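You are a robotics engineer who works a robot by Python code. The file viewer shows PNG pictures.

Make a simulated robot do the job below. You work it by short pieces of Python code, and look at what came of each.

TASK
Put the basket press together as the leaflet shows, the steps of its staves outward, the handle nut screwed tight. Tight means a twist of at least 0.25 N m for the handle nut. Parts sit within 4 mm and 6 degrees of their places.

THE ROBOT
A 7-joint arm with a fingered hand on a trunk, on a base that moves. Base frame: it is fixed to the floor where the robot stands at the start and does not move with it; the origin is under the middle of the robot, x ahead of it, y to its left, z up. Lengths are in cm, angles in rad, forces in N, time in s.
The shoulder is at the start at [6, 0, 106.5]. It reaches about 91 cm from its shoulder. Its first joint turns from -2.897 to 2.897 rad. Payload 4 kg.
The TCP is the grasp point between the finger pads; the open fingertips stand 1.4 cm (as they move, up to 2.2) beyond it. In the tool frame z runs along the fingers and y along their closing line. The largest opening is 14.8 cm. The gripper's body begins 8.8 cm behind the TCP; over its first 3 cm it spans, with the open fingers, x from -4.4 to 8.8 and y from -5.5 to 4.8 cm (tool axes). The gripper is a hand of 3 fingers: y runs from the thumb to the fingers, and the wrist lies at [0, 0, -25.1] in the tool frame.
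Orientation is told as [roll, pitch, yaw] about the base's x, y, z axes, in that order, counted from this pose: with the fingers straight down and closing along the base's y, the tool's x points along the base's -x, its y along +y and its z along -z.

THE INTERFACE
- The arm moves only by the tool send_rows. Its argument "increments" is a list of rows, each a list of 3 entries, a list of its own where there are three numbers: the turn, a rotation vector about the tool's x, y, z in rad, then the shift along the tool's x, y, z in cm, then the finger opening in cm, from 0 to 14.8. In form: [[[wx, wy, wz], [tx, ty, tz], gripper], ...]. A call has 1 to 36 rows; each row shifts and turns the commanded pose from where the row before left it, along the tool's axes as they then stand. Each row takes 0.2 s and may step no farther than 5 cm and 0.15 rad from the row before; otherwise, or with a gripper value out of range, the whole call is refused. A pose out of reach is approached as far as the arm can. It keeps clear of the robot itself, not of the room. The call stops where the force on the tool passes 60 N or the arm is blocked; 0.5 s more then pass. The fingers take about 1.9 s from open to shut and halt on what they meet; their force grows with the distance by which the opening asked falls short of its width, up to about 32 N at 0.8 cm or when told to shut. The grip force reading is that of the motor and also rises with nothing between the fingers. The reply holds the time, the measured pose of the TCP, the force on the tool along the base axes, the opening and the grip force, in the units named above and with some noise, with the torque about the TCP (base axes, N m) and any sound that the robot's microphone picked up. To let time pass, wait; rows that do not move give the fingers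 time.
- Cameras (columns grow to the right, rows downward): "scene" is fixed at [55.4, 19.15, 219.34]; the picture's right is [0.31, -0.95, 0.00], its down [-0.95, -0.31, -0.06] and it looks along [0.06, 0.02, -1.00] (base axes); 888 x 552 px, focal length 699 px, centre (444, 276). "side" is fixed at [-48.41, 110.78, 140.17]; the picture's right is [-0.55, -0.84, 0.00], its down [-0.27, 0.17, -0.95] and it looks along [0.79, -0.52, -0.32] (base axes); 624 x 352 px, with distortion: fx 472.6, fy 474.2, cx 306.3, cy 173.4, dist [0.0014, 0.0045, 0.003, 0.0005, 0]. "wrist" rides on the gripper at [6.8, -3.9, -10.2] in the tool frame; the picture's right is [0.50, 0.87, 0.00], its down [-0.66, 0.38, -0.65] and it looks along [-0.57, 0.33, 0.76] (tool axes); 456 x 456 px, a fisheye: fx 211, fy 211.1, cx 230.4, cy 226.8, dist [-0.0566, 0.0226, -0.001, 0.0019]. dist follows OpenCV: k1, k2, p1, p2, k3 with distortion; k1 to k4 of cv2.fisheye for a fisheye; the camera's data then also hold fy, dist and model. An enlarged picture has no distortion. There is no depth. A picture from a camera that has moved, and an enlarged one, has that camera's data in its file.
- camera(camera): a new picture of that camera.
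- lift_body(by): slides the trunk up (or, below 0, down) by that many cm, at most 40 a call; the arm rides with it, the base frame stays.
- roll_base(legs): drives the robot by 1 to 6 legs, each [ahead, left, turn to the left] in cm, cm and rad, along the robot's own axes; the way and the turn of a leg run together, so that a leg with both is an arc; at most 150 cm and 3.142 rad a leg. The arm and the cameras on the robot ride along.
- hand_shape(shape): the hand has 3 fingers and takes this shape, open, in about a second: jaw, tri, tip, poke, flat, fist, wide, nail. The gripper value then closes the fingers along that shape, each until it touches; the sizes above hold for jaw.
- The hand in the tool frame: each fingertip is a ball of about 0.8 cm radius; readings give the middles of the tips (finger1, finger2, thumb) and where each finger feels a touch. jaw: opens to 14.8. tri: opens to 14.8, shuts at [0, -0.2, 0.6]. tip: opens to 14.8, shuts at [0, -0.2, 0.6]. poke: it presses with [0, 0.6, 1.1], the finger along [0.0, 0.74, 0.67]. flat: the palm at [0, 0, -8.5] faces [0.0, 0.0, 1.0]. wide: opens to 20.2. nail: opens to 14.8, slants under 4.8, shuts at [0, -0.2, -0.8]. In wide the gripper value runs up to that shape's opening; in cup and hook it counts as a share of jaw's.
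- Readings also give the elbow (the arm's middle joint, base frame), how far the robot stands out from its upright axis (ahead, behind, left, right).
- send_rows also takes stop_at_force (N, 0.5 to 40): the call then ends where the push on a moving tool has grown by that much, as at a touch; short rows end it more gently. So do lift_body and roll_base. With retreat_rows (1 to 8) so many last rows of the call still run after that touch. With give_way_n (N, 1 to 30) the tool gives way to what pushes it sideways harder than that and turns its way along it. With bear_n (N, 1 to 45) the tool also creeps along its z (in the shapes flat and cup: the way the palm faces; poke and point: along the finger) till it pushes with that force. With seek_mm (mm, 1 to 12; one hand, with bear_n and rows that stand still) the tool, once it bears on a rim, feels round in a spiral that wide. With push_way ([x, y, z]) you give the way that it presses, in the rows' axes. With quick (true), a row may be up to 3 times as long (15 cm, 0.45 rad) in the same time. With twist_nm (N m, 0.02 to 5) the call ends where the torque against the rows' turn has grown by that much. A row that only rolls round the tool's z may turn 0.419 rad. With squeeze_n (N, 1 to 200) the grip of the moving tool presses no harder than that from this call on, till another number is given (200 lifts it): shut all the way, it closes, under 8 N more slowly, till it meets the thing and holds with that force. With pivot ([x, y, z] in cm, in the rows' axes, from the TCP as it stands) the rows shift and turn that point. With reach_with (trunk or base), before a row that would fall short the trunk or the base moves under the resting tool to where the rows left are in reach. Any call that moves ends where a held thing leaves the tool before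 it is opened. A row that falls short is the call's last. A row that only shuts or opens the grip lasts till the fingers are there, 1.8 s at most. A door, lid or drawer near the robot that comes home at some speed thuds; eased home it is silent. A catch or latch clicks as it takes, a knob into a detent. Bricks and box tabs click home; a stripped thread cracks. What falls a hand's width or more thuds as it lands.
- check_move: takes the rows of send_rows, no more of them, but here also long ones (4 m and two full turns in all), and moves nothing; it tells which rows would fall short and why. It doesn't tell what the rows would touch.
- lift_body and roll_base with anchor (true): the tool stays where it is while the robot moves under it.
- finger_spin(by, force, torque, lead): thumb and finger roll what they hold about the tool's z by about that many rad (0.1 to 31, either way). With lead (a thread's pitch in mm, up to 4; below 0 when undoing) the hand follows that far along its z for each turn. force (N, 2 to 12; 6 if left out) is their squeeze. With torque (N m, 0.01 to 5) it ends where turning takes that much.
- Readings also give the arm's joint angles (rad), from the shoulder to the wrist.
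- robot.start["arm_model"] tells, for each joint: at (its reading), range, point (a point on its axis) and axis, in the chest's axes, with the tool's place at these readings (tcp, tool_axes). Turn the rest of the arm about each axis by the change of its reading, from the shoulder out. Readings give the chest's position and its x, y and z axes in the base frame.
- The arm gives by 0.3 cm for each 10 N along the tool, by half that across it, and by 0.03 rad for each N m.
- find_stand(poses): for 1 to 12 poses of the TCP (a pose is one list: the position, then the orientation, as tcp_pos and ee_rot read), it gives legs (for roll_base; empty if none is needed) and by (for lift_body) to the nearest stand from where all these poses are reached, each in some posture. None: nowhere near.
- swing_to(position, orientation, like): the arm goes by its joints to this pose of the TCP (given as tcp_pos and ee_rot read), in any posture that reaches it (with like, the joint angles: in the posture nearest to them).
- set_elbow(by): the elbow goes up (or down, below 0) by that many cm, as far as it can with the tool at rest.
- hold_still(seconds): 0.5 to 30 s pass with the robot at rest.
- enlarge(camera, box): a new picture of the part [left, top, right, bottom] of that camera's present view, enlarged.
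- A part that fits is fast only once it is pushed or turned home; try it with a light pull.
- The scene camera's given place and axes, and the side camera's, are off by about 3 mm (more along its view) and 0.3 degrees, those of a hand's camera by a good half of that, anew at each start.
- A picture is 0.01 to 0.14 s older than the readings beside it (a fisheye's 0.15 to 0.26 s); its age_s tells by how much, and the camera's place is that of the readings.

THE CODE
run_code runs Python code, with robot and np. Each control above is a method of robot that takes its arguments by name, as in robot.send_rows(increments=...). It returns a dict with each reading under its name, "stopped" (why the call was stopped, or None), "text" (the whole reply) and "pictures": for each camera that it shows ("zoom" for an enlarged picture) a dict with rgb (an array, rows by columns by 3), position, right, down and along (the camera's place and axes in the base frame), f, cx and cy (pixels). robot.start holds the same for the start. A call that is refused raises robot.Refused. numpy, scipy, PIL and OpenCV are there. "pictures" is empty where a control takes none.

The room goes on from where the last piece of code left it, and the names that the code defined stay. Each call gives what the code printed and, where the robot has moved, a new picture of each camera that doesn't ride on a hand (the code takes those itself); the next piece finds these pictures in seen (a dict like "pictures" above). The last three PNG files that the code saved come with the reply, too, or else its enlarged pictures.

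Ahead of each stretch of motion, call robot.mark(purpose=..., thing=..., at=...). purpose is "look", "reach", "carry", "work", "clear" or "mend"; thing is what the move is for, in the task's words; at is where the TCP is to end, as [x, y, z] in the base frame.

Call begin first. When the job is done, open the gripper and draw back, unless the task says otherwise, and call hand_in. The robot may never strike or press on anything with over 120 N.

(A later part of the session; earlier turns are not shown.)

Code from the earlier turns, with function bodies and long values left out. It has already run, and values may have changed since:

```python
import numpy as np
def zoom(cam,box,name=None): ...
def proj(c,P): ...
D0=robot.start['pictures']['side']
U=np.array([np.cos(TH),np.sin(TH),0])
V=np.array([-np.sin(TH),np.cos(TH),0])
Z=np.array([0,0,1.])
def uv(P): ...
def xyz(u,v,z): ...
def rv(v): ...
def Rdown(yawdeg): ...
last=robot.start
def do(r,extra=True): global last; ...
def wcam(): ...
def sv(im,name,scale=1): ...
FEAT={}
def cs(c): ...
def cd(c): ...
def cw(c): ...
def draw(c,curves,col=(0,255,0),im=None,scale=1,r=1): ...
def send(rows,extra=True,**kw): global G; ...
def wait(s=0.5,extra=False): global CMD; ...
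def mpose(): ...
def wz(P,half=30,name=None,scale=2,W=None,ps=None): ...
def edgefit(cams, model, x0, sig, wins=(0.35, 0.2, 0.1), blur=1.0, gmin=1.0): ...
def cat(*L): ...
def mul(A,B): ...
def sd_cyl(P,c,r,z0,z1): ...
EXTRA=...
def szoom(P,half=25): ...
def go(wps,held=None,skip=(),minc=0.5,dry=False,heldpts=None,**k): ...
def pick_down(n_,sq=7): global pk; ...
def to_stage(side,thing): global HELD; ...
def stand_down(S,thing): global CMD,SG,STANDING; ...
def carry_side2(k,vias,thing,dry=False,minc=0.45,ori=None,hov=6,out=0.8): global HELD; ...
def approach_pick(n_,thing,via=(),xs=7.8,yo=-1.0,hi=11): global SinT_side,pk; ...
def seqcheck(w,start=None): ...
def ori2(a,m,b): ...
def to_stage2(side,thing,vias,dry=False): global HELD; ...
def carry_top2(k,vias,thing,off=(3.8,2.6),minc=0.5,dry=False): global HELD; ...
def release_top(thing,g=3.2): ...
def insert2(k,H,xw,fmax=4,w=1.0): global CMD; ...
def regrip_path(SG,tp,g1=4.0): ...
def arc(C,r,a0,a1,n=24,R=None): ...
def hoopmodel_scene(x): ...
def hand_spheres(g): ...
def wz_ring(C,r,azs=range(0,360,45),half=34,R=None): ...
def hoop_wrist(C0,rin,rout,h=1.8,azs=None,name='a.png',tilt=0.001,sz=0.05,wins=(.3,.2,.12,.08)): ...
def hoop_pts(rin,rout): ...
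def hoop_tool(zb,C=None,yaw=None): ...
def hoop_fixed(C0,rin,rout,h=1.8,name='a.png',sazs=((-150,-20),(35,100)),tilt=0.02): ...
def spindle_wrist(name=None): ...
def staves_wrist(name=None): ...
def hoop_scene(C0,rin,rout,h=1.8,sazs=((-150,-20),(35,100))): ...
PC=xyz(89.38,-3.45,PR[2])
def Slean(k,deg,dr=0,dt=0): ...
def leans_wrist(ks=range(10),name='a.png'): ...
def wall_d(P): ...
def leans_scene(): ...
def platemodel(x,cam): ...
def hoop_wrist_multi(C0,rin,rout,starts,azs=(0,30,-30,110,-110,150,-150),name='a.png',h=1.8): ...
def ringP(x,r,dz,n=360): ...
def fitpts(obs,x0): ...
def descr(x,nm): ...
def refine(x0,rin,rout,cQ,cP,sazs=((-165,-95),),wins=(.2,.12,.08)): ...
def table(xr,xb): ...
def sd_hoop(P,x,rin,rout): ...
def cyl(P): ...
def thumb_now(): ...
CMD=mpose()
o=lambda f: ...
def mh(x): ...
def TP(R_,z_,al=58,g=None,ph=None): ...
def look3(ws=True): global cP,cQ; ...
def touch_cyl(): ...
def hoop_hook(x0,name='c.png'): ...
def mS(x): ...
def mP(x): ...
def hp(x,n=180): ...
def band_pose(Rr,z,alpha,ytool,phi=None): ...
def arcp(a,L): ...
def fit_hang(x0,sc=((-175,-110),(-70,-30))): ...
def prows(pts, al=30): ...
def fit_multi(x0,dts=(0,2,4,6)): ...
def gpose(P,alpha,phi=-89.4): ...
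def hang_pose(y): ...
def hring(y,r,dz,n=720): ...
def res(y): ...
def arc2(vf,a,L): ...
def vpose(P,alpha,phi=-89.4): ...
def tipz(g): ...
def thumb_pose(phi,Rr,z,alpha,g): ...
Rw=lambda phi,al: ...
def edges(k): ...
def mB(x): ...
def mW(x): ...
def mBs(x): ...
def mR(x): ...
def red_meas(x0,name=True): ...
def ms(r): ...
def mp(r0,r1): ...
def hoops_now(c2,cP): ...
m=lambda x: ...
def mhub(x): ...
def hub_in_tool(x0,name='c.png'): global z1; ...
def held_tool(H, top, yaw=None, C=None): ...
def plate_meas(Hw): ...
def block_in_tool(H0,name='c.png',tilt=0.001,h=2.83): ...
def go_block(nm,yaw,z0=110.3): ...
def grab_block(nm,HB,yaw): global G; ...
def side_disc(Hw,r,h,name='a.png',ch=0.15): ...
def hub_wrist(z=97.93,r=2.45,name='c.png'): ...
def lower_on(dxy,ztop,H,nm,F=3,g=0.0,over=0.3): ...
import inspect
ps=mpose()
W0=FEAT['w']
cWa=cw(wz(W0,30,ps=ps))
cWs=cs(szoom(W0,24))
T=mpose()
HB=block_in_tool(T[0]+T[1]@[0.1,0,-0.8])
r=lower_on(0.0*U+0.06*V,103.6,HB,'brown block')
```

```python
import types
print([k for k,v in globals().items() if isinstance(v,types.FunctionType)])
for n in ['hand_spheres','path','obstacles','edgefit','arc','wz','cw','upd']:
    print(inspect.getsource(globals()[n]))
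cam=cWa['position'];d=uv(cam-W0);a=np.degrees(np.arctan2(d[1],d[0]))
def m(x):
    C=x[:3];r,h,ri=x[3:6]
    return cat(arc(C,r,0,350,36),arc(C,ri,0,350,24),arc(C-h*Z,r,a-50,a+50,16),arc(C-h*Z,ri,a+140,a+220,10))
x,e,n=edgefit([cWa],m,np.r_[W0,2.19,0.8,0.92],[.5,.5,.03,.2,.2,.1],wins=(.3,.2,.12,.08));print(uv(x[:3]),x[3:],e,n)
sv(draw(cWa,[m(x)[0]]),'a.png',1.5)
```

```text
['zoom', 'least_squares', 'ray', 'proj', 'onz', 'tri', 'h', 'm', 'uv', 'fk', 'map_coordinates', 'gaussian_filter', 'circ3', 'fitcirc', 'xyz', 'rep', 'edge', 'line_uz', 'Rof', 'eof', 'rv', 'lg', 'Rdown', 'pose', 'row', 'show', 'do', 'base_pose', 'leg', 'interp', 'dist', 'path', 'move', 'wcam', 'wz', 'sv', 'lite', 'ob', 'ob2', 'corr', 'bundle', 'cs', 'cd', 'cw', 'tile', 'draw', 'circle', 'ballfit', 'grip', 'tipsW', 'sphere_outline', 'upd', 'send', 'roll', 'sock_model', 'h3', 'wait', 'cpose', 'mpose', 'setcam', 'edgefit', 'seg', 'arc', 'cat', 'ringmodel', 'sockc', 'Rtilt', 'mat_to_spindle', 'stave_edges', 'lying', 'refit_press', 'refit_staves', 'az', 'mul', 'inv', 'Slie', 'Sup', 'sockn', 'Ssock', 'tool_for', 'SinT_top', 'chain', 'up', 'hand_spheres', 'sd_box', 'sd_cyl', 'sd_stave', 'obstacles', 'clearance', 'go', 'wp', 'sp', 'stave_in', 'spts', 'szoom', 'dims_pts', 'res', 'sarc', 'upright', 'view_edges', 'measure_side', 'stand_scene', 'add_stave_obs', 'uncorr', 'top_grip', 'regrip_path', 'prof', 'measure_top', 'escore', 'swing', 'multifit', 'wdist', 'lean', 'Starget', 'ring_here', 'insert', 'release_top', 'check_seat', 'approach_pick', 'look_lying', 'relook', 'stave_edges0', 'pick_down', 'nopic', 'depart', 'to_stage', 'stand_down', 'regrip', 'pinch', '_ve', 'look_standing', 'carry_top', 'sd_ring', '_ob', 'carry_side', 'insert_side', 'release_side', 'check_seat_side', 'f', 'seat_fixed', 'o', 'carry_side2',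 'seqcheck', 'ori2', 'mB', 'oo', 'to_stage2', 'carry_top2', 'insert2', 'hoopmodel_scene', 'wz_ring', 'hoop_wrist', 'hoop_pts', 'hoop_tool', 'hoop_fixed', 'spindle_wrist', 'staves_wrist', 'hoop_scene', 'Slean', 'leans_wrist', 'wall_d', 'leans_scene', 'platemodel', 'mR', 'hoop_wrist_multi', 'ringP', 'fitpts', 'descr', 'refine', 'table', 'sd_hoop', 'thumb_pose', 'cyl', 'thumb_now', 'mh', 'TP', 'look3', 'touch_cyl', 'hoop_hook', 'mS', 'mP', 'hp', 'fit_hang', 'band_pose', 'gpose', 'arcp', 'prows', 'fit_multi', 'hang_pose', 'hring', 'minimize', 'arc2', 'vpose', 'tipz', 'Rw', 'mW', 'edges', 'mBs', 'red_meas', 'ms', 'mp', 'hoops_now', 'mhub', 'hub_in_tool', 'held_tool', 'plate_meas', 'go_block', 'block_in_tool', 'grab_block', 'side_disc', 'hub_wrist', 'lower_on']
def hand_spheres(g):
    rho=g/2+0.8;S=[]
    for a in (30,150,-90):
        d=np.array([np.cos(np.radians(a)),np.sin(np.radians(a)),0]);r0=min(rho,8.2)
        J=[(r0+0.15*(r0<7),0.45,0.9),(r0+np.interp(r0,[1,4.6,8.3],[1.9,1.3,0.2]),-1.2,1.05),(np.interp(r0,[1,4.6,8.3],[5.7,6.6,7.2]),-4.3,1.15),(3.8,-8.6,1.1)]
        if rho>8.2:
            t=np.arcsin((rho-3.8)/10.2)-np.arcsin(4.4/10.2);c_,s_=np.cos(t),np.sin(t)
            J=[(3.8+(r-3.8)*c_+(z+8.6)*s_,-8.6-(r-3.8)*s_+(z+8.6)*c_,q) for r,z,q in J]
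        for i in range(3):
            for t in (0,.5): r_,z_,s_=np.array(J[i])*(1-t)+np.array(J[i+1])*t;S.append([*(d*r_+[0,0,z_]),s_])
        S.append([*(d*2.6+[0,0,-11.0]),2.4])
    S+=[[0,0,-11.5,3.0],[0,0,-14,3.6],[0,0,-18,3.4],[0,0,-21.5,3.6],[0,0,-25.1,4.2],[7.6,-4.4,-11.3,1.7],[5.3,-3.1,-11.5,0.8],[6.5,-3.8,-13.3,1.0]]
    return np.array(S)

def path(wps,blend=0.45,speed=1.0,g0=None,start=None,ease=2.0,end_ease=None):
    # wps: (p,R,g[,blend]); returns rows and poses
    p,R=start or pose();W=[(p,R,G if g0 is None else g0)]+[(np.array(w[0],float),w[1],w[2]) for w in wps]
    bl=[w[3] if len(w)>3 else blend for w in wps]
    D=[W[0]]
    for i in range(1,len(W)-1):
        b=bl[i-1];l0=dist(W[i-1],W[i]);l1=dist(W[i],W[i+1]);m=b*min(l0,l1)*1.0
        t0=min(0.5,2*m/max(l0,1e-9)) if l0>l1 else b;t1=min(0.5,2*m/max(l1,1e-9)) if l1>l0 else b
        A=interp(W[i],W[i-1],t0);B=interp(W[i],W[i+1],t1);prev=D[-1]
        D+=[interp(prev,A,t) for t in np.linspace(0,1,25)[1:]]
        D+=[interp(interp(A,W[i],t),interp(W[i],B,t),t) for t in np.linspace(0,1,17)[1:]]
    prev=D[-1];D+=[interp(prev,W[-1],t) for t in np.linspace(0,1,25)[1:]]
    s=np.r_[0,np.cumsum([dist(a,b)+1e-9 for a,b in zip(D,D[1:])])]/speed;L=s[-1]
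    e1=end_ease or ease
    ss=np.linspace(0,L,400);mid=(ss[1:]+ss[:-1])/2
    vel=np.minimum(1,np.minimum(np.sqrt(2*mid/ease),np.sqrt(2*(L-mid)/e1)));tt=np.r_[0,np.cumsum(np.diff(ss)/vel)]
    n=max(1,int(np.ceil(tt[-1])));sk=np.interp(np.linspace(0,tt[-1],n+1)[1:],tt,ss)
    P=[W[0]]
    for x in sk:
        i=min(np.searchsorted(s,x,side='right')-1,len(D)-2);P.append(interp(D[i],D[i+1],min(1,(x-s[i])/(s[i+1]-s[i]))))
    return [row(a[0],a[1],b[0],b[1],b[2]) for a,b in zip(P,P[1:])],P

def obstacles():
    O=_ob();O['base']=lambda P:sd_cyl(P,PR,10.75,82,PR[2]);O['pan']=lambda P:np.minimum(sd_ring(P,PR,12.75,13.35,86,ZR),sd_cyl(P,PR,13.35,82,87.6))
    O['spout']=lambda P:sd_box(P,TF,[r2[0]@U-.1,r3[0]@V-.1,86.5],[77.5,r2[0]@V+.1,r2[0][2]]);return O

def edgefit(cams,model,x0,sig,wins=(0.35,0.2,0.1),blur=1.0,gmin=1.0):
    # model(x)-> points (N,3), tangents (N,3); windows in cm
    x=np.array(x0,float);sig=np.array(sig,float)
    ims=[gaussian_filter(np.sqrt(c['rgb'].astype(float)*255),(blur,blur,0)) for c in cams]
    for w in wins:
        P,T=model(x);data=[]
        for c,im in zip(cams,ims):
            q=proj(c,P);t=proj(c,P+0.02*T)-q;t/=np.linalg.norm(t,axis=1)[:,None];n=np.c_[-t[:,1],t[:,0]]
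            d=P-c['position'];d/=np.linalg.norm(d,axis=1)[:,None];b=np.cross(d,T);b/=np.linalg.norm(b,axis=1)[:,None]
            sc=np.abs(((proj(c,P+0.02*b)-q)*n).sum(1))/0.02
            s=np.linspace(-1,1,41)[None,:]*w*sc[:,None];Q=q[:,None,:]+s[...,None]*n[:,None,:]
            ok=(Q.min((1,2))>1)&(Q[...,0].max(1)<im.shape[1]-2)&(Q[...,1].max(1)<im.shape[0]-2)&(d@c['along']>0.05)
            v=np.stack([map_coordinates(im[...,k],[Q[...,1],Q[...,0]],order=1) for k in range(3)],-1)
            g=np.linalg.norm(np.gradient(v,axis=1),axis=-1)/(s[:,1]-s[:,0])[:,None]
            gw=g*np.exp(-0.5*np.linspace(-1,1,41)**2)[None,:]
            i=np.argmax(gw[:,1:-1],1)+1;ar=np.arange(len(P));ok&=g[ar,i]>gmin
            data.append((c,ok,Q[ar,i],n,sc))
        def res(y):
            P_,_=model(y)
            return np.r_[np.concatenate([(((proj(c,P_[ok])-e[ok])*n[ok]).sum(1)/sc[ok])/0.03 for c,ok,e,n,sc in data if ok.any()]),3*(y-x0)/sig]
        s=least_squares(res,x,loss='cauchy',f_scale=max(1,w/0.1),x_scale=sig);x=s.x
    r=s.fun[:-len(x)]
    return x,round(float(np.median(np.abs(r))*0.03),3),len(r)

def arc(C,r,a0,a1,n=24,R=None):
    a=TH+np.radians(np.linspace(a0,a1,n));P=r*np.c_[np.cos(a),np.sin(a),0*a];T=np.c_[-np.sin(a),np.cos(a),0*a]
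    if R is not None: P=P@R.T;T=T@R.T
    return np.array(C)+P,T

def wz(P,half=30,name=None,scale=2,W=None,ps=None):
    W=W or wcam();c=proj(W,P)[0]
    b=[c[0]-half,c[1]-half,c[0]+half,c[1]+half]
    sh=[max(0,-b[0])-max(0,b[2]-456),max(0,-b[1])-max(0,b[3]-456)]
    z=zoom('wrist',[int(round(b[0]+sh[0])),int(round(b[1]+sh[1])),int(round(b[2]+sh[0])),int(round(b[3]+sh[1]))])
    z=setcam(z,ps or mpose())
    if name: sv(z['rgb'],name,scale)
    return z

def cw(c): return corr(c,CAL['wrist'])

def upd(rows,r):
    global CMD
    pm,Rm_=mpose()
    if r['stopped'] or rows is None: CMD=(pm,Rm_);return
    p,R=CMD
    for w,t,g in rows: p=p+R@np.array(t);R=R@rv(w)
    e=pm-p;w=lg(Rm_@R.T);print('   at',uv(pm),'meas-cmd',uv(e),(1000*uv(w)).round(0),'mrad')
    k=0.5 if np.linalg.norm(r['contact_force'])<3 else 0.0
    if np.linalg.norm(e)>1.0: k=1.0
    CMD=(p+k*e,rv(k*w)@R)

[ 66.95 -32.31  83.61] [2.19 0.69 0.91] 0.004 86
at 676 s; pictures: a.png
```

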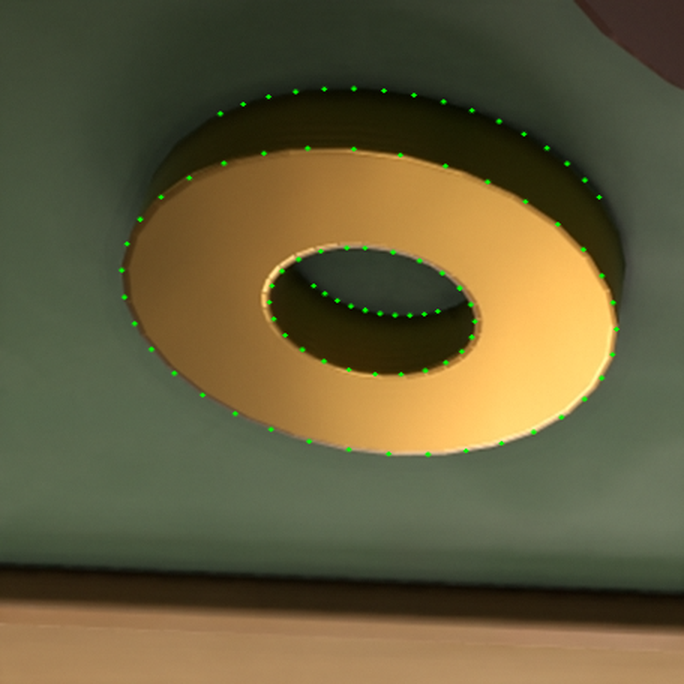

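```python
print({k:(uv(v).round(2) if hasattr(v,'shape') and v.shape==(3,) else v) for k,v in FEAT.items()})
print([k for k in dir(robot) if not k.startswith('_')])
print(uv(x[:3]))
WX=x[:3].copy()
```

```text
{'F2a': array([68.06, 24.68, 84.43]), 'F2b': array([68.27, 29.1 , 84.46]), 'F2c': array([61.2 , 24.99, 83.97]), 'F2d': array([61.38, 29.31, 84.58]), 'F5s1botL': array([69.22, 49.97, 84.45]), 'F5s1botR': array([69.03, 45.6 , 84.42]), 'F5s1topL': array([69.24, 49.99, 84.88]), 'F5s1topR': array([69.03, 45.6 , 84.87]), 'F5s2botL': array([62.4 , 50.32, 83.99]), 'F5s2botR': array([62.19, 45.96, 83.99]), 'b1': array([ 74.58, -29.26,  85.69]), 'b2': array([ 73.43, -37.87,  85.7 ]), 'ball1': array([103.09,  18.02,  84.89]), 'ball2': array([92.08, 24.63, 84.91]), 'hub': array([ 68.97, -54.5 ,  87.89]), 'i30': array([ 89.17, -11.76,  89.39]), 'i31': array([ 84.79, -10.39,  89.38]), 'i40': array([ 84.37, -10.06,  89.38]), 'i41': array([81.66, -6.43, 89.43]), 'i50': array([81.45, -5.83, 89.4 ]), 'i51': array([81.42, -1.29, 89.38]), 'i61': array([84.18,  2.98, 89.52]), 'i70': array([84.65,  3.29, 89.51]), 'mat3': array([98.18, 38.46, 86.48]), 'nut': array([97.6 , 21.31, 86.06]), 'o30': array([ 88.57, -13.67,  89.39]), 'o31': array([ 84.22, -12.3 ,  89.43]), 'o40': array([ 82.77, -11.24,  89.36]), 'o41': array([80.03, -7.57, 89.44]), 'o50': array([79.48, -5.86, 89.34]), 'o51': array([79.42, -1.31, 89.3 ]), 'o61': array([82.58,  4.14, 89.51]), 'o70': array([84.1 ,  5.18, 89.51]), 'sp': array([ 89.44,  -3.51, 106.4 ]), 'w': array([ 66.84, -32.22,  83.61]), 's2': array([ 92.32, -12.08,  89.36]), 's3': array([ 86.7 , -12.15,  89.31]), 's4': array([82.1 , -8.88, 89.35]), 's5': array([80.31, -3.55, 89.38]), 's6': array([81.99,  1.81, 89.39]), 's7': array([86.5 ,  5.16, 89.38]), 's8':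 array([92.12,  5.22, 89.41]), 'st1a': array([ 63.33, -13.29,  94.93]), 'st1b': array([ 63.25, -12.41,  83.94])}
['Refused', 'start']
[ 66.95 -32.31  83.61]
at 676 s; pictures: none, as the robot has not moved
```

```python
robot.mark(purpose='clear',thing='brown block',at=[float(a) for a in CMD[0]+6.5*Z])
r=send([[[0,0,0],[0,0,0],6.0],[[0,0,0],[0,0,-0.1],6.6]]);print(last['fingertips'],last.get('touch'))
EXTRA['blk']=lambda P: sd_cyl(P,PC,2.8,97.9,103.62)
FEAT['w']=0.5*(WX+FEAT['w'])
p,R=CMD;B=FEAT['w'];RB=Rdown(146);Pb=np.r_[B[:2],84.75]-0.12*U
w=[(np.r_[p[:2],110.3],R,6.6,0.25),(0.45*np.r_[p[:2],0]+0.55*np.r_[B[:2],0]+108*Z,RB,6.6,0.45),(Pb+9*Z,RB,6.6,0.45),(Pb,RB,6.6)]
robot.mark(purpose='reach',thing='brass washer',at=[float(a) for a in Pb])
r=go(w,speed=1.0,end_ease=4,minc=0.3,skip=('trayR',));wait(0.5)
def washer_in_tool(H0,name='c.png',tilt=0.001,h=0.7,half=46,wins=(.35,.25,.15,.08)):
    ps=mpose();z1=cw(wz(H0-0.3*Z,half,ps=ps));cam=z1['position'];d=uv(cam-H0);a=np.degrees(np.arctan2(d[1],d[0]))
    def m(x):
        R=rv(np.r_[x[3:5],0]);H=x[:3];n=R[:,2]
        return cat(arc(H,0.91,0,350,30,R),arc(H,2.19,a-40,a+40,14,R),arc(H,2.19,a+85,a+155,12,R),arc(H,2.19,a-155,a-85,12,R),arc(H-h*n,2.19,a-35,a+35,14,R))
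    x,e,n=edgefit([z1],m,np.r_[H0,0,0],[.5,.5,.4,tilt,tilt],wins=wins)
    sv(draw(z1,[m(x)[0]]),name,1.5)
    Rl=ps[1].T@rv(np.r_[x[3:5],0]);pl=ps[1].T@(x[:3]-ps[0]);print('washer top in tool',pl,'axis in tool',Rl[:,2].round(3),e,n,'world',uv(x[:3]))
    return (pl,Rl)
HW=washer_in_tool(FEAT['w'])
```

```text
t 677.1 | uv [ 89.37  -3.26 103.  ] rot [0.002, 0.0, 2.944] F [0.1, 0.4, 0.7] T [-0.02, -0.02, -0.01] w 6.67 gf 0.0 
  tips [[3.53, 2.0, 0.57], [-3.48, 2.01, 0.48], [-0.06, -4.12, 0.62]] q [-0.56, 1.005, -1.114, 1.246, 0.878, 1.388, 1.679] chest [ 27.01  -3.79 114.95] head 0.22
   at [ 89.33  -3.34 102.94] meas-cmd [ 0.02  0.01 -0.07] [-0.  0. -0.] mrad
[[3.53, 2.0, 0.57], [-3.48, 2.01, 0.48], [-0.06, -4.12, 0.62]] None
16 rows; near: {'hand-blk': (0.43, 0.02), 'hand-wallsR': (0.62, 1.0), 'hand-w': (1.19, 1.0), 'hand-table': (1.45, 1.0)}
t 680.7 | uv [ 66.58 -32.03  84.43] rot [-0.006, 0.001, 2.935] F [0.5, -0.2, -0.2] T [-0.02, -0.02, 0.01] w 6.67 gf 0.1 
  tips [[3.54, 1.94, 0.5], [-3.48, 2.01, 0.48], [-0.06, -4.12, 0.62]] q [0.056, 1.005, -0.85, 1.901, 1.103, 0.798, 0.627] chest [ 27.    -3.81 114.98] head 0.22
   at [ 66.65 -32.09  84.45] meas-cmd [-0.13  0.18 -0.3 ] [ 4. -4. -4.] mrad
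t 681.2 | uv [ 66.59 -32.04  84.47] rot [-0.005, 0.005, 2.936] F [-0.9, -0.6, -0.4] T [0.01, 0.03, 0.01] w 6.67 gf 0.0 
  >> mean force : [-0.52, 0.79, 0.19]
washer top in tool [0.36 0.07 0.87] axis in tool [ 0.   -0.01 -1.  ] 0.004 82 world [ 66.92 -32.35  83.63]
at 681 s; pictures: scene, side, c.png
```

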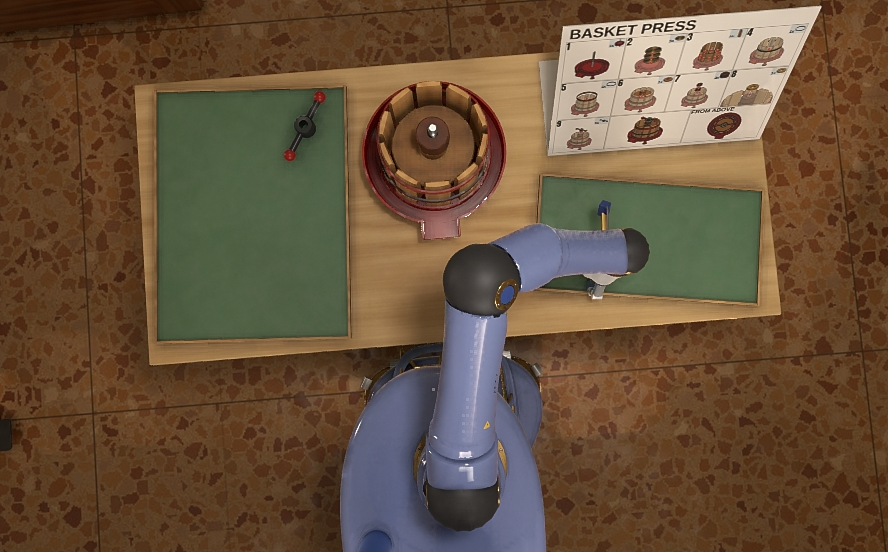

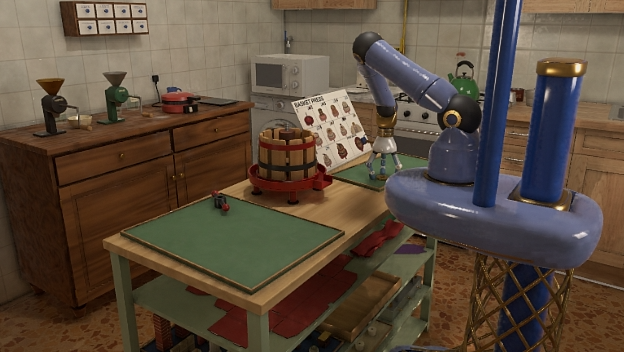

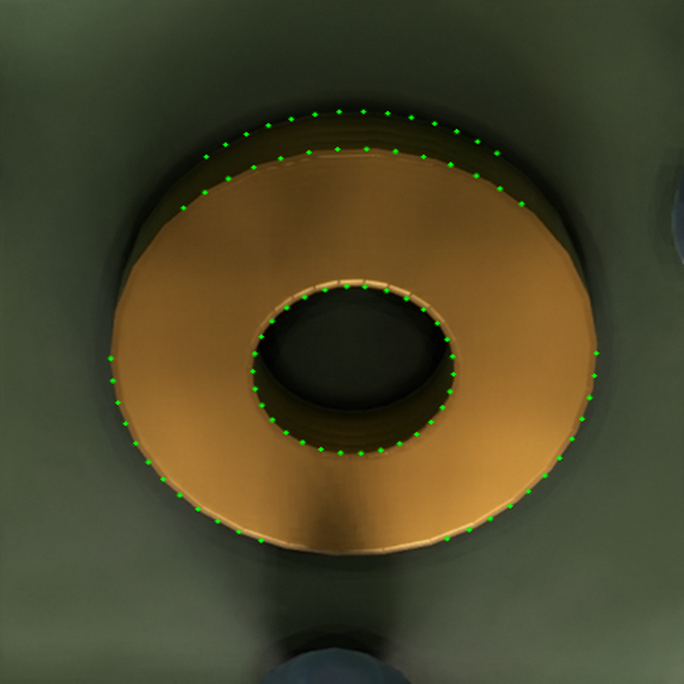

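```python
rows=[[[0,0,0],[0.2,0.0,0.05],6.0],[[0,0,0],[0.13,0.0,0.1],5.3]]
r=send(rows)
r=send([[[0,0,0],[0,0,0],5.3]]*4,bear_n=3.5)
print(last['fingertips'],last.get('touch'))
r=send([[[0,0,0],[0,0,0],0.0]]*2,bear_n=3.5,squeeze_n=5)
print(last['fingertips'],last.get('touch'),last['gripper_width'],last['grip_force'])
T=mpose();HW=washer_in_tool(T[0]+T[1]@[0,0.05,0.6])
```

```text
t 682.1 | uv [ 66.86 -32.28  84.43] rot [-0.005, 0.005, 2.936] F [0.2, -0.5, 1.0] T [0.01, 0.03, -0.01] w 5.62 gf 0.8 
  tips [[3.01, 1.71, 0.53], [-3.1, 1.82, 0.54], [-0.01, -3.46, 0.62]] q [0.059, 1.011, -0.85, 1.887, 1.1, 0.803, 0.634] chest [ 27.01  -3.8  114.98] head 0.22
   at [ 66.91 -32.33  84.39] meas-cmd [-0.07  0.03 -0.06] [-1. -4. -2.] mrad
t 683.0 | uv [ 67.05 -32.3   84.31] rot [-0.003, 0.005, 2.936] F [0.0, -0.2, 2.7] T [-0.03, 0.05, -0.04] w 5.38 gf 0.0 
  tips [[3.05, 1.77, 0.59], [-2.93, 1.75, 0.64], [-0.01, -3.46, 0.62]] q [0.059, 1.014, -0.848, 1.885, 1.1, 0.799, 0.634] chest [ 26.98  -3.79 114.99] head 0.22
  >> mean force : [-0.38, -0.02, 1.76]
  >> touch : [[2.78, 1.94, 1.51], [-2.86, 1.83, 1.56], None]
[[3.05, 1.77, 0.59], [-2.93, 1.75, 0.64], [-0.01, -3.46, 0.62]] [[2.78, 1.94, 1.51], [-2.86, 1.83, 1.56], None]
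t 684.4 | uv [ 67.04 -32.29  84.28] rot [-0.004, 0.003, 2.938] F [-0.5, 0.3, 2.2] T [0.02, 0.03, 0.03] w 4.09 gf 5.1 
  tips [[2.35, 1.23, 0.54], [-2.34, 1.36, 0.46], [-0.02, -2.65, 0.44]] q [0.061, 1.014, -0.846, 1.887, 1.101, 0.799, 0.632] chest [ 27.    -3.8  114.98] head 0.22
  >> mean force : [0.21, -0.26, 2.48]
  >> touch : [[1.74, 1.08, 0.73], [-1.95, 1.1, 0.81], [0.16, -2.19, 0.75]]
[[2.35, 1.23, 0.54], [-2.34, 1.36, 0.46], [-0.02, -2.65, 0.44]] [[1.74, 1.08, 0.73], [-1.95, 1.1, 0.81], [0.16, -2.19, 0.75]] 4.09 5.1
washer top in tool [0.01 0.04 0.72] axis in tool [ 0. -0. -1.] 0.003 82 world [ 66.93 -32.36  83.57]
at 684 s; pictures: scene, side, c.png
```

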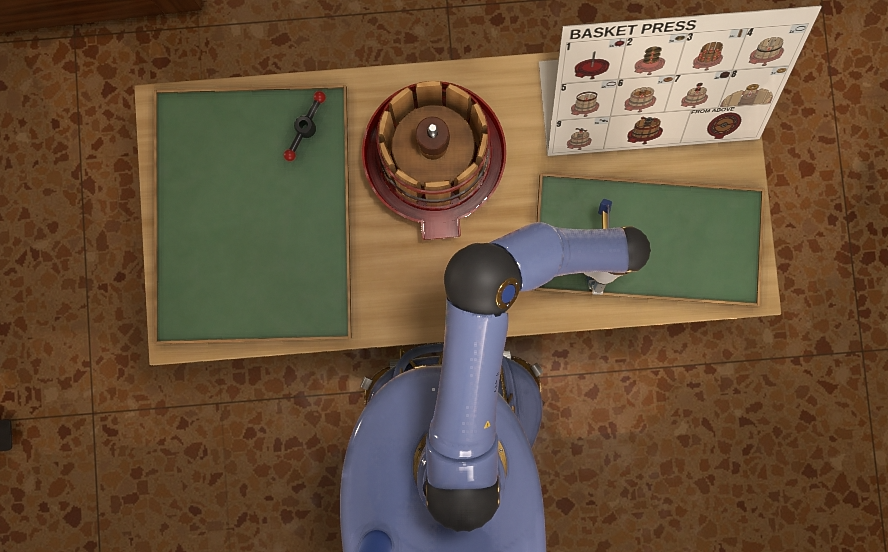

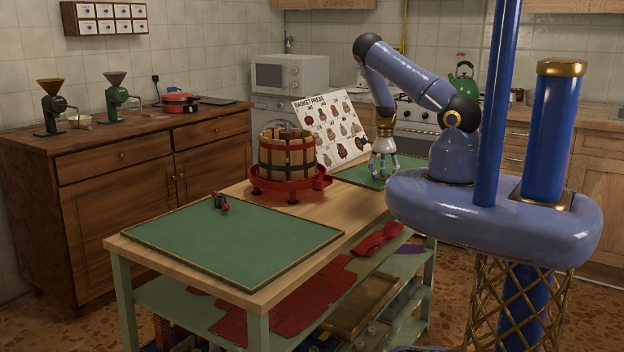

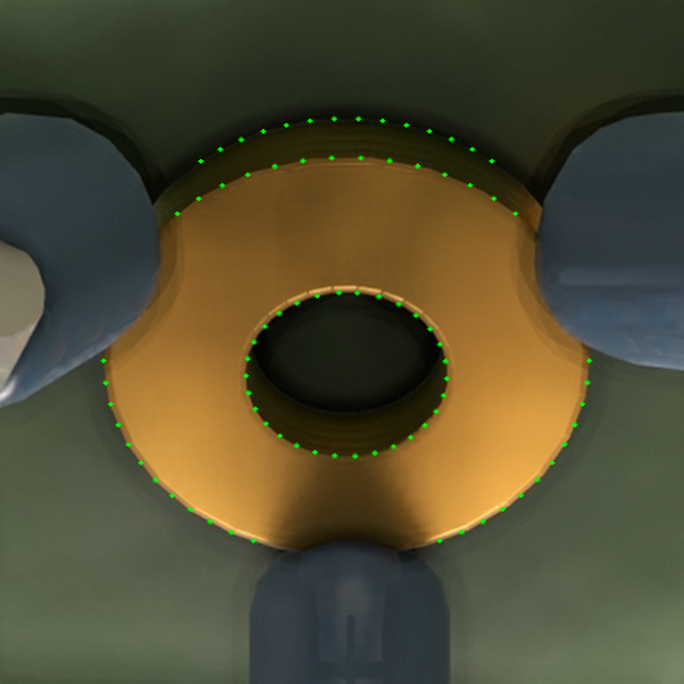

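```python
TW=held_tool(HW,107.0+0.7,146)
robot.mark(purpose='carry',thing='brass washer',at=[float(a) for a in TW[0]])
r=send([[[0,0,0],[0,0,-0.4],0.0],[[0,0,0],[0,0,-0.7],0.0],[[0,0,0],[0,0,-0.6],0.0]])
print(last['fingertips'],last.get('touch'),last['gripper_width'],last['grip_force'])
T=mpose();HW=washer_in_tool(T[0]+T[1]@[0,0.05,0.75],tilt=0.05)
```

```text
t 685.6 | uv [ 67.02 -32.32  85.32] rot [-0.006, 0.003, 2.936] F [-0.5, -0.1, 0.1] T [-0.01, -0.01, 0.01] w 3.09 gf 4.7 | STOP: stopped in row 3: the held thing left the tool; the commanded pose is now the measured one
  tips [[1.45, 0.88, 0.31], [-1.51, 0.79, 0.25], [-0.04, -1.88, 0.38]] q [0.051, 0.991, -0.864, 1.892, 1.079, 0.813, 0.648] chest [ 27.    -3.8  114.98] head 0.22
[[1.45, 0.88, 0.31], [-1.51, 0.79, 0.25], [-0.04, -1.88, 0.38]] None 3.09 4.7
washer top in tool [ 0.07 -0.42  0.75] axis in tool [ 0.01 -0.35 -0.94] 0.033 69 world [ 67.33 -32.06  84.56]
at 687 s; pictures: scene, side, c.png
```

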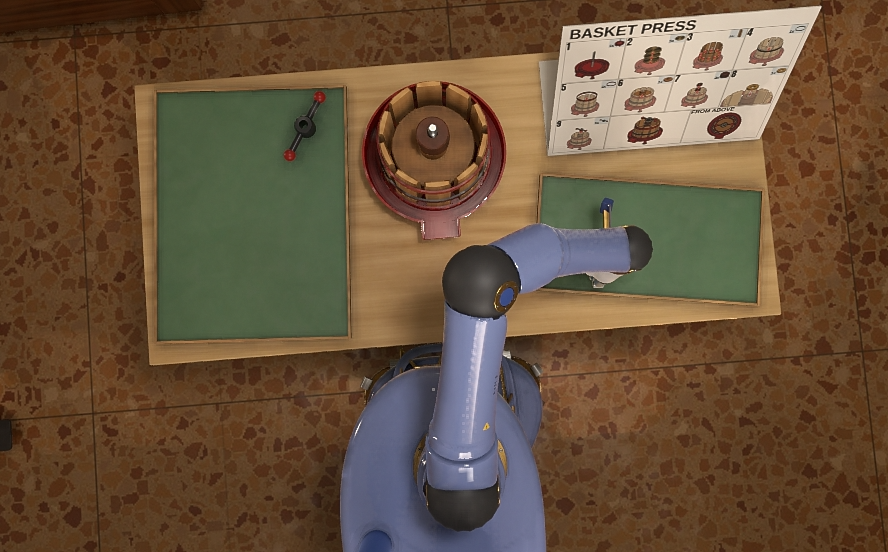

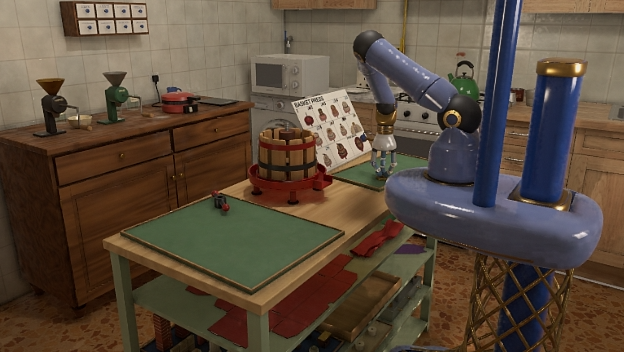

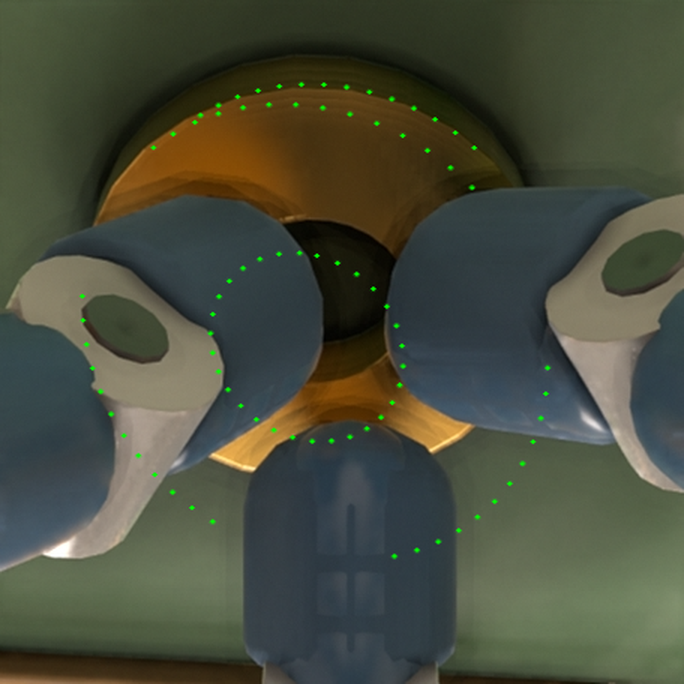

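```python
robot.mark(purpose='mend',thing='brass washer',at=[float(a) for a in CMD[0]+1.2*Z])
r=send([[[0,0,0],[0,0,-0.6],4.5],[[0,0,0],[0,0,-0.6],6.0]])
r=do(robot.hand_shape(shape='nail'));print(last['text'])
r=send([[[0,0,0],[0,0,0],5.2]],squeeze_n=200);print(last['fingertips'],last['gripper_width'])
W=wcam();sv(W['rgb'],'b.png',2)
T=mpose();q=proj(cd(D0),T[0])[0];cQ=cd(zoom('side',[q[0]-30,q[1]-17,q[0]+30,q[1]+17]));sv(cQ['rgb'],'a.png',2)
HW=washer_in_tool(xyz(66.93,-32.36,83.57))
```

```text
t 687.6 | uv [ 66.87 -32.41  86.52] rot [-0.006, 0.003, 2.936] F [-0.3, 0.2, -0.1] T [-0.04, 0.05, -0.02] w 3.85 gf 0.0 
  tips [[2.4, 1.4, 0.56], [-2.39, 1.39, 0.64], [-0.01, -2.87, 0.67]] q [0.038, 0.967, -0.885, 1.897, 1.052, 0.831, 0.661] chest [ 27.01  -3.8  114.98] head 0.22
   at [ 66.95 -32.39  86.53] meas-cmd [-0.08 -0.02  0.02] [-1. -0. -1.] mrad
t 688.7 | uv [ 66.87 -32.42  86.51] rot [-0.006, 0.003, 2.936] F [-0.7, -0.4, 0.4] T [0.02, 0.0, -0.04] w 14.14 gf 0.0 
  tips [[6.96, 4.09, 0.75], [-7.1, 4.05, 0.72], [-0.08, -8.16, 0.56]] q [0.038, 0.969, -0.885, 1.897, 1.052, 0.831, 0.661] chest [ 27.01  -3.8  114.98] head 0.22
time_s: 688.7
tcp_pos: [74.18, -4.43, 86.51]
ee_rot: [-0.006, 0.003, 2.936]
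contact_force: [-0.7, -0.4, 0.4]
ft_torque: [0.02, 0.0, -0.04]
gripper_width: 14.14
grip_force: 0.0
shape: nail
fingertips: [[6.96, 4.09, 0.75], [-7.1, 4.05, 0.72], [-0.08, -8.16, 0.56]]
joint angles: [0.038, 0.969, -0.885, 1.897, 1.052, 0.831, 0.661]
elbow: [59.85, 16.51, 131.94]
trunk travel left (down, up): [-58.5, 0.5]
robot x, y, heading: [26.52, 6.64, 0.397]
stands out: [50.7, 34.2, 33.6, 37.2]
chest position: [26.41, 6.8, 114.98]
chest axes: [[0.9227, 0.3854, -0.0001], [-0.3854, 0.9227, 0.0], [0.0001, 0.0, 1.0]]
t 691.3 | uv [ 66.87 -32.42  86.51] rot [-0.006, 0.003, 2.936] F [0.0, -0.1, 0.0] T [-0.02, -0.01, 0.03] w 5.1 gf 0.0 
  tips [[2.83, 1.63, -0.59], [-2.91, 1.74, -0.66], [-0.03, -3.42, -0.62]] q [0.038, 0.969, -0.885, 1.897, 1.052, 0.831, 0.661] chest [ 27.01  -3.8  114.98] head 0.22
  >> mean force : [0.03, 0.12, 0.17]
   at [ 66.94 -32.4   86.53] meas-cmd [-0.04 -0.02  0.  ] [-0.  0. -0.] mrad
[[2.83, 1.63, -0.59], [-2.91, 1.74, -0.66], [-0.03, -3.42, -0.62]] 5.1
washer top in tool [-0.02 -0.28  2.98] axis in tool [ 0.   -0.01 -1.  ] 0.004 82 world [ 67.11 -32.15  83.55]
at 691 s; pictures: scene, side, b.png, a.png, c.png
```

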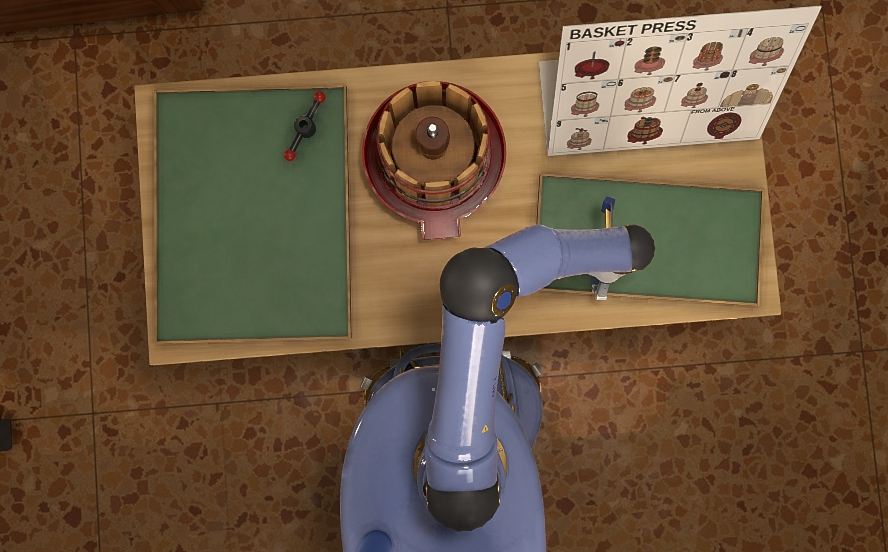

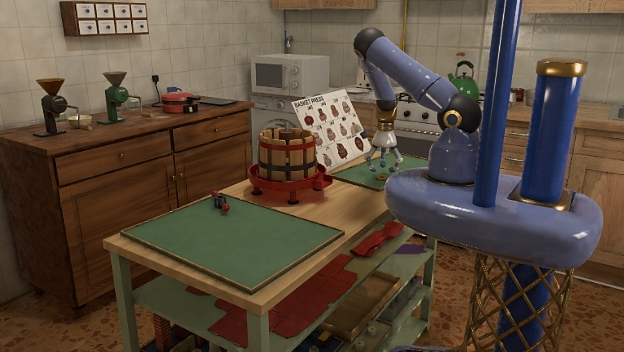

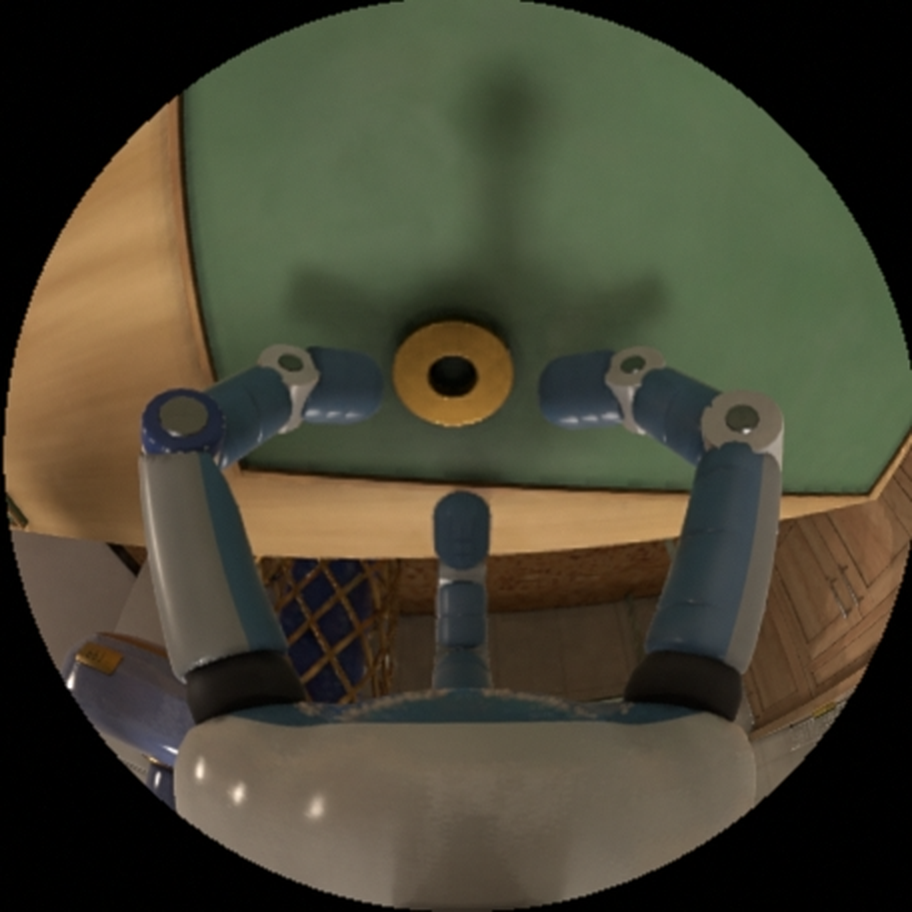

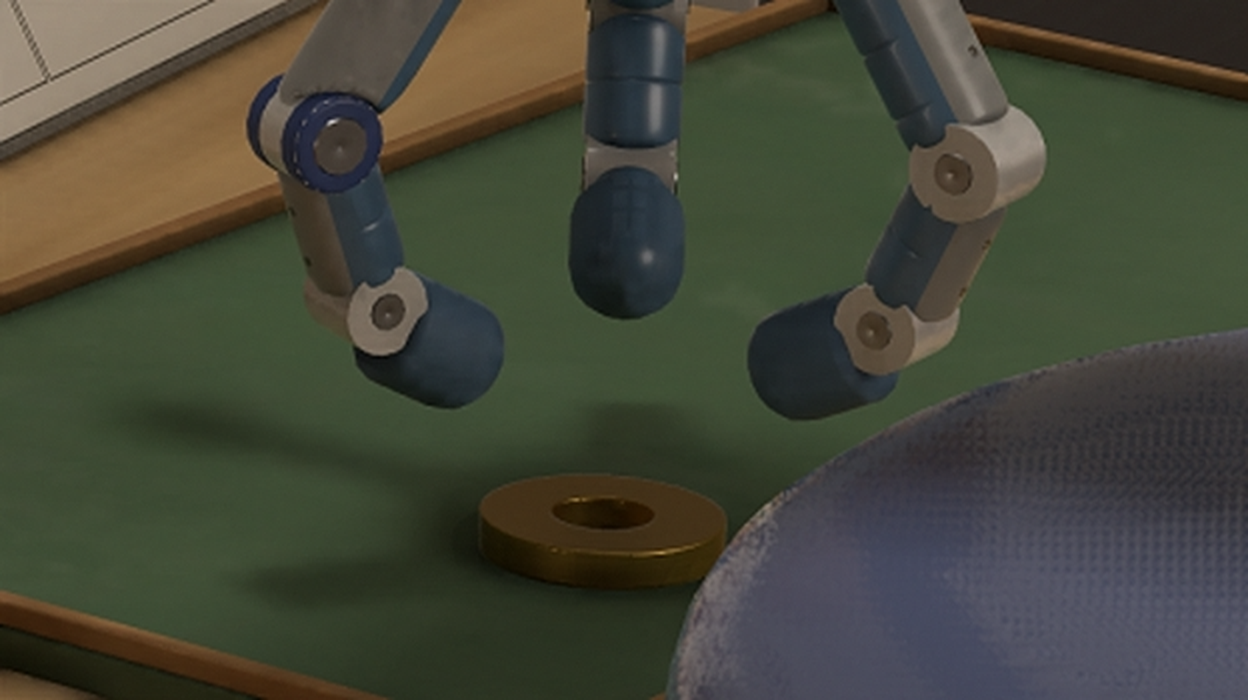

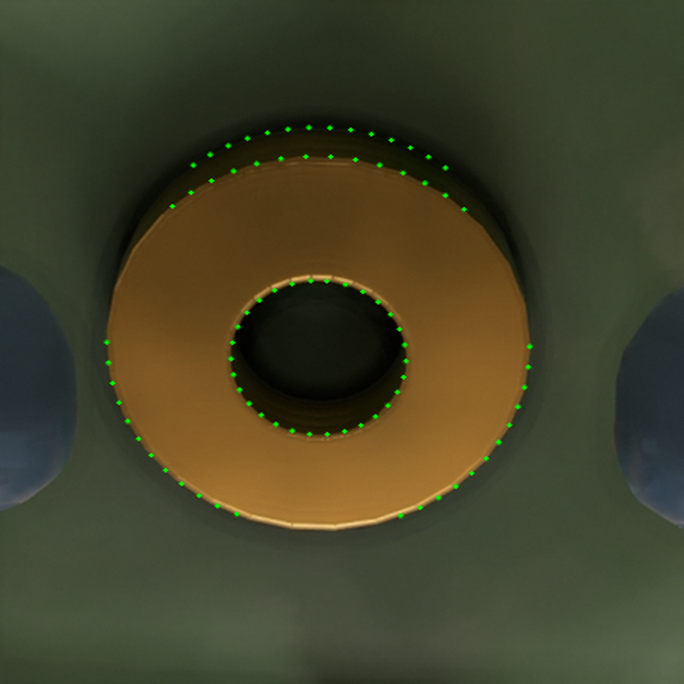

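```python
robot.mark(purpose='reach',thing='brass washer',at=[float(a) for a in CMD[0]-3.3*Z])
rows=[[[0,0,0],[-0.01,-0.16,0.8],5.2],[[0,0,0],[-0.01,-0.16,1.1],5.2],[[0,0,0],[0,0,0.7],5.2],[[0,0,0],[0,0,0.3],5.2]]
r=send(rows,stop_at_force=3)
r=send([[[0,0,0],[0,0,0],5.2]]*6,bear_n=3)
print(last['fingertips'],last.get('touch'))
T=mpose();HW=washer_in_tool(xyz(67.11,-32.15,83.55))
q=proj(cd(D0),T[0])[0];cQ=cd(zoom('side',[q[0]-30,q[1]-17,q[0]+30,q[1]+17]));sv(cQ['rgb'],'a.png',2)
```

```text
t 692.9 | uv [ 67.25 -32.1   83.63] rot [-0.006, 0.003, 2.936] F [0.1, -0.4, 0.1] T [0.02, -0.02, 0.01] w 5.16 gf 0.0 
  tips [[2.83, 1.63, -0.59], [-2.91, 1.74, -0.66], [-0.03, -3.42, -0.62]] q [0.068, 1.018, -0.826, 1.885, 1.105, 0.782, 0.635] chest [ 27.01  -3.8  114.98] head 0.22
   at [ 67.15 -32.07  83.61] meas-cmd [ 0.    0.04 -0.02] [1. 1. 0.] mrad
t 694.4 | uv [ 67.17 -32.06  83.09] rot [-0.006, 0.003, 2.936] F [0.0, 0.5, 0.2] T [0.01, -0.02, -0.01] w 5.16 gf 0.0 
  tips [[2.83, 1.63, -0.59], [-2.91, 1.74, -0.66], [-0.03, -3.42, -0.62]] q [0.073, 1.028, -0.815, 1.881, 1.114, 0.773, 0.63] chest [ 27.01  -3.8  114.98] head 0.22
  >> mean force : [-0.03, -0.12, -0.16]
[[2.83, 1.63, -0.59], [-2.91, 1.74, -0.66], [-0.03, -3.42, -0.62]] None
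washer top in tool [-0.01  0.05 -0.41] axis in tool [ 0.   -0.01 -1.  ] 0.004 82 world [ 67.18 -32.06  83.49]
at 694 s; pictures: scene, side, c.png, a.png
```

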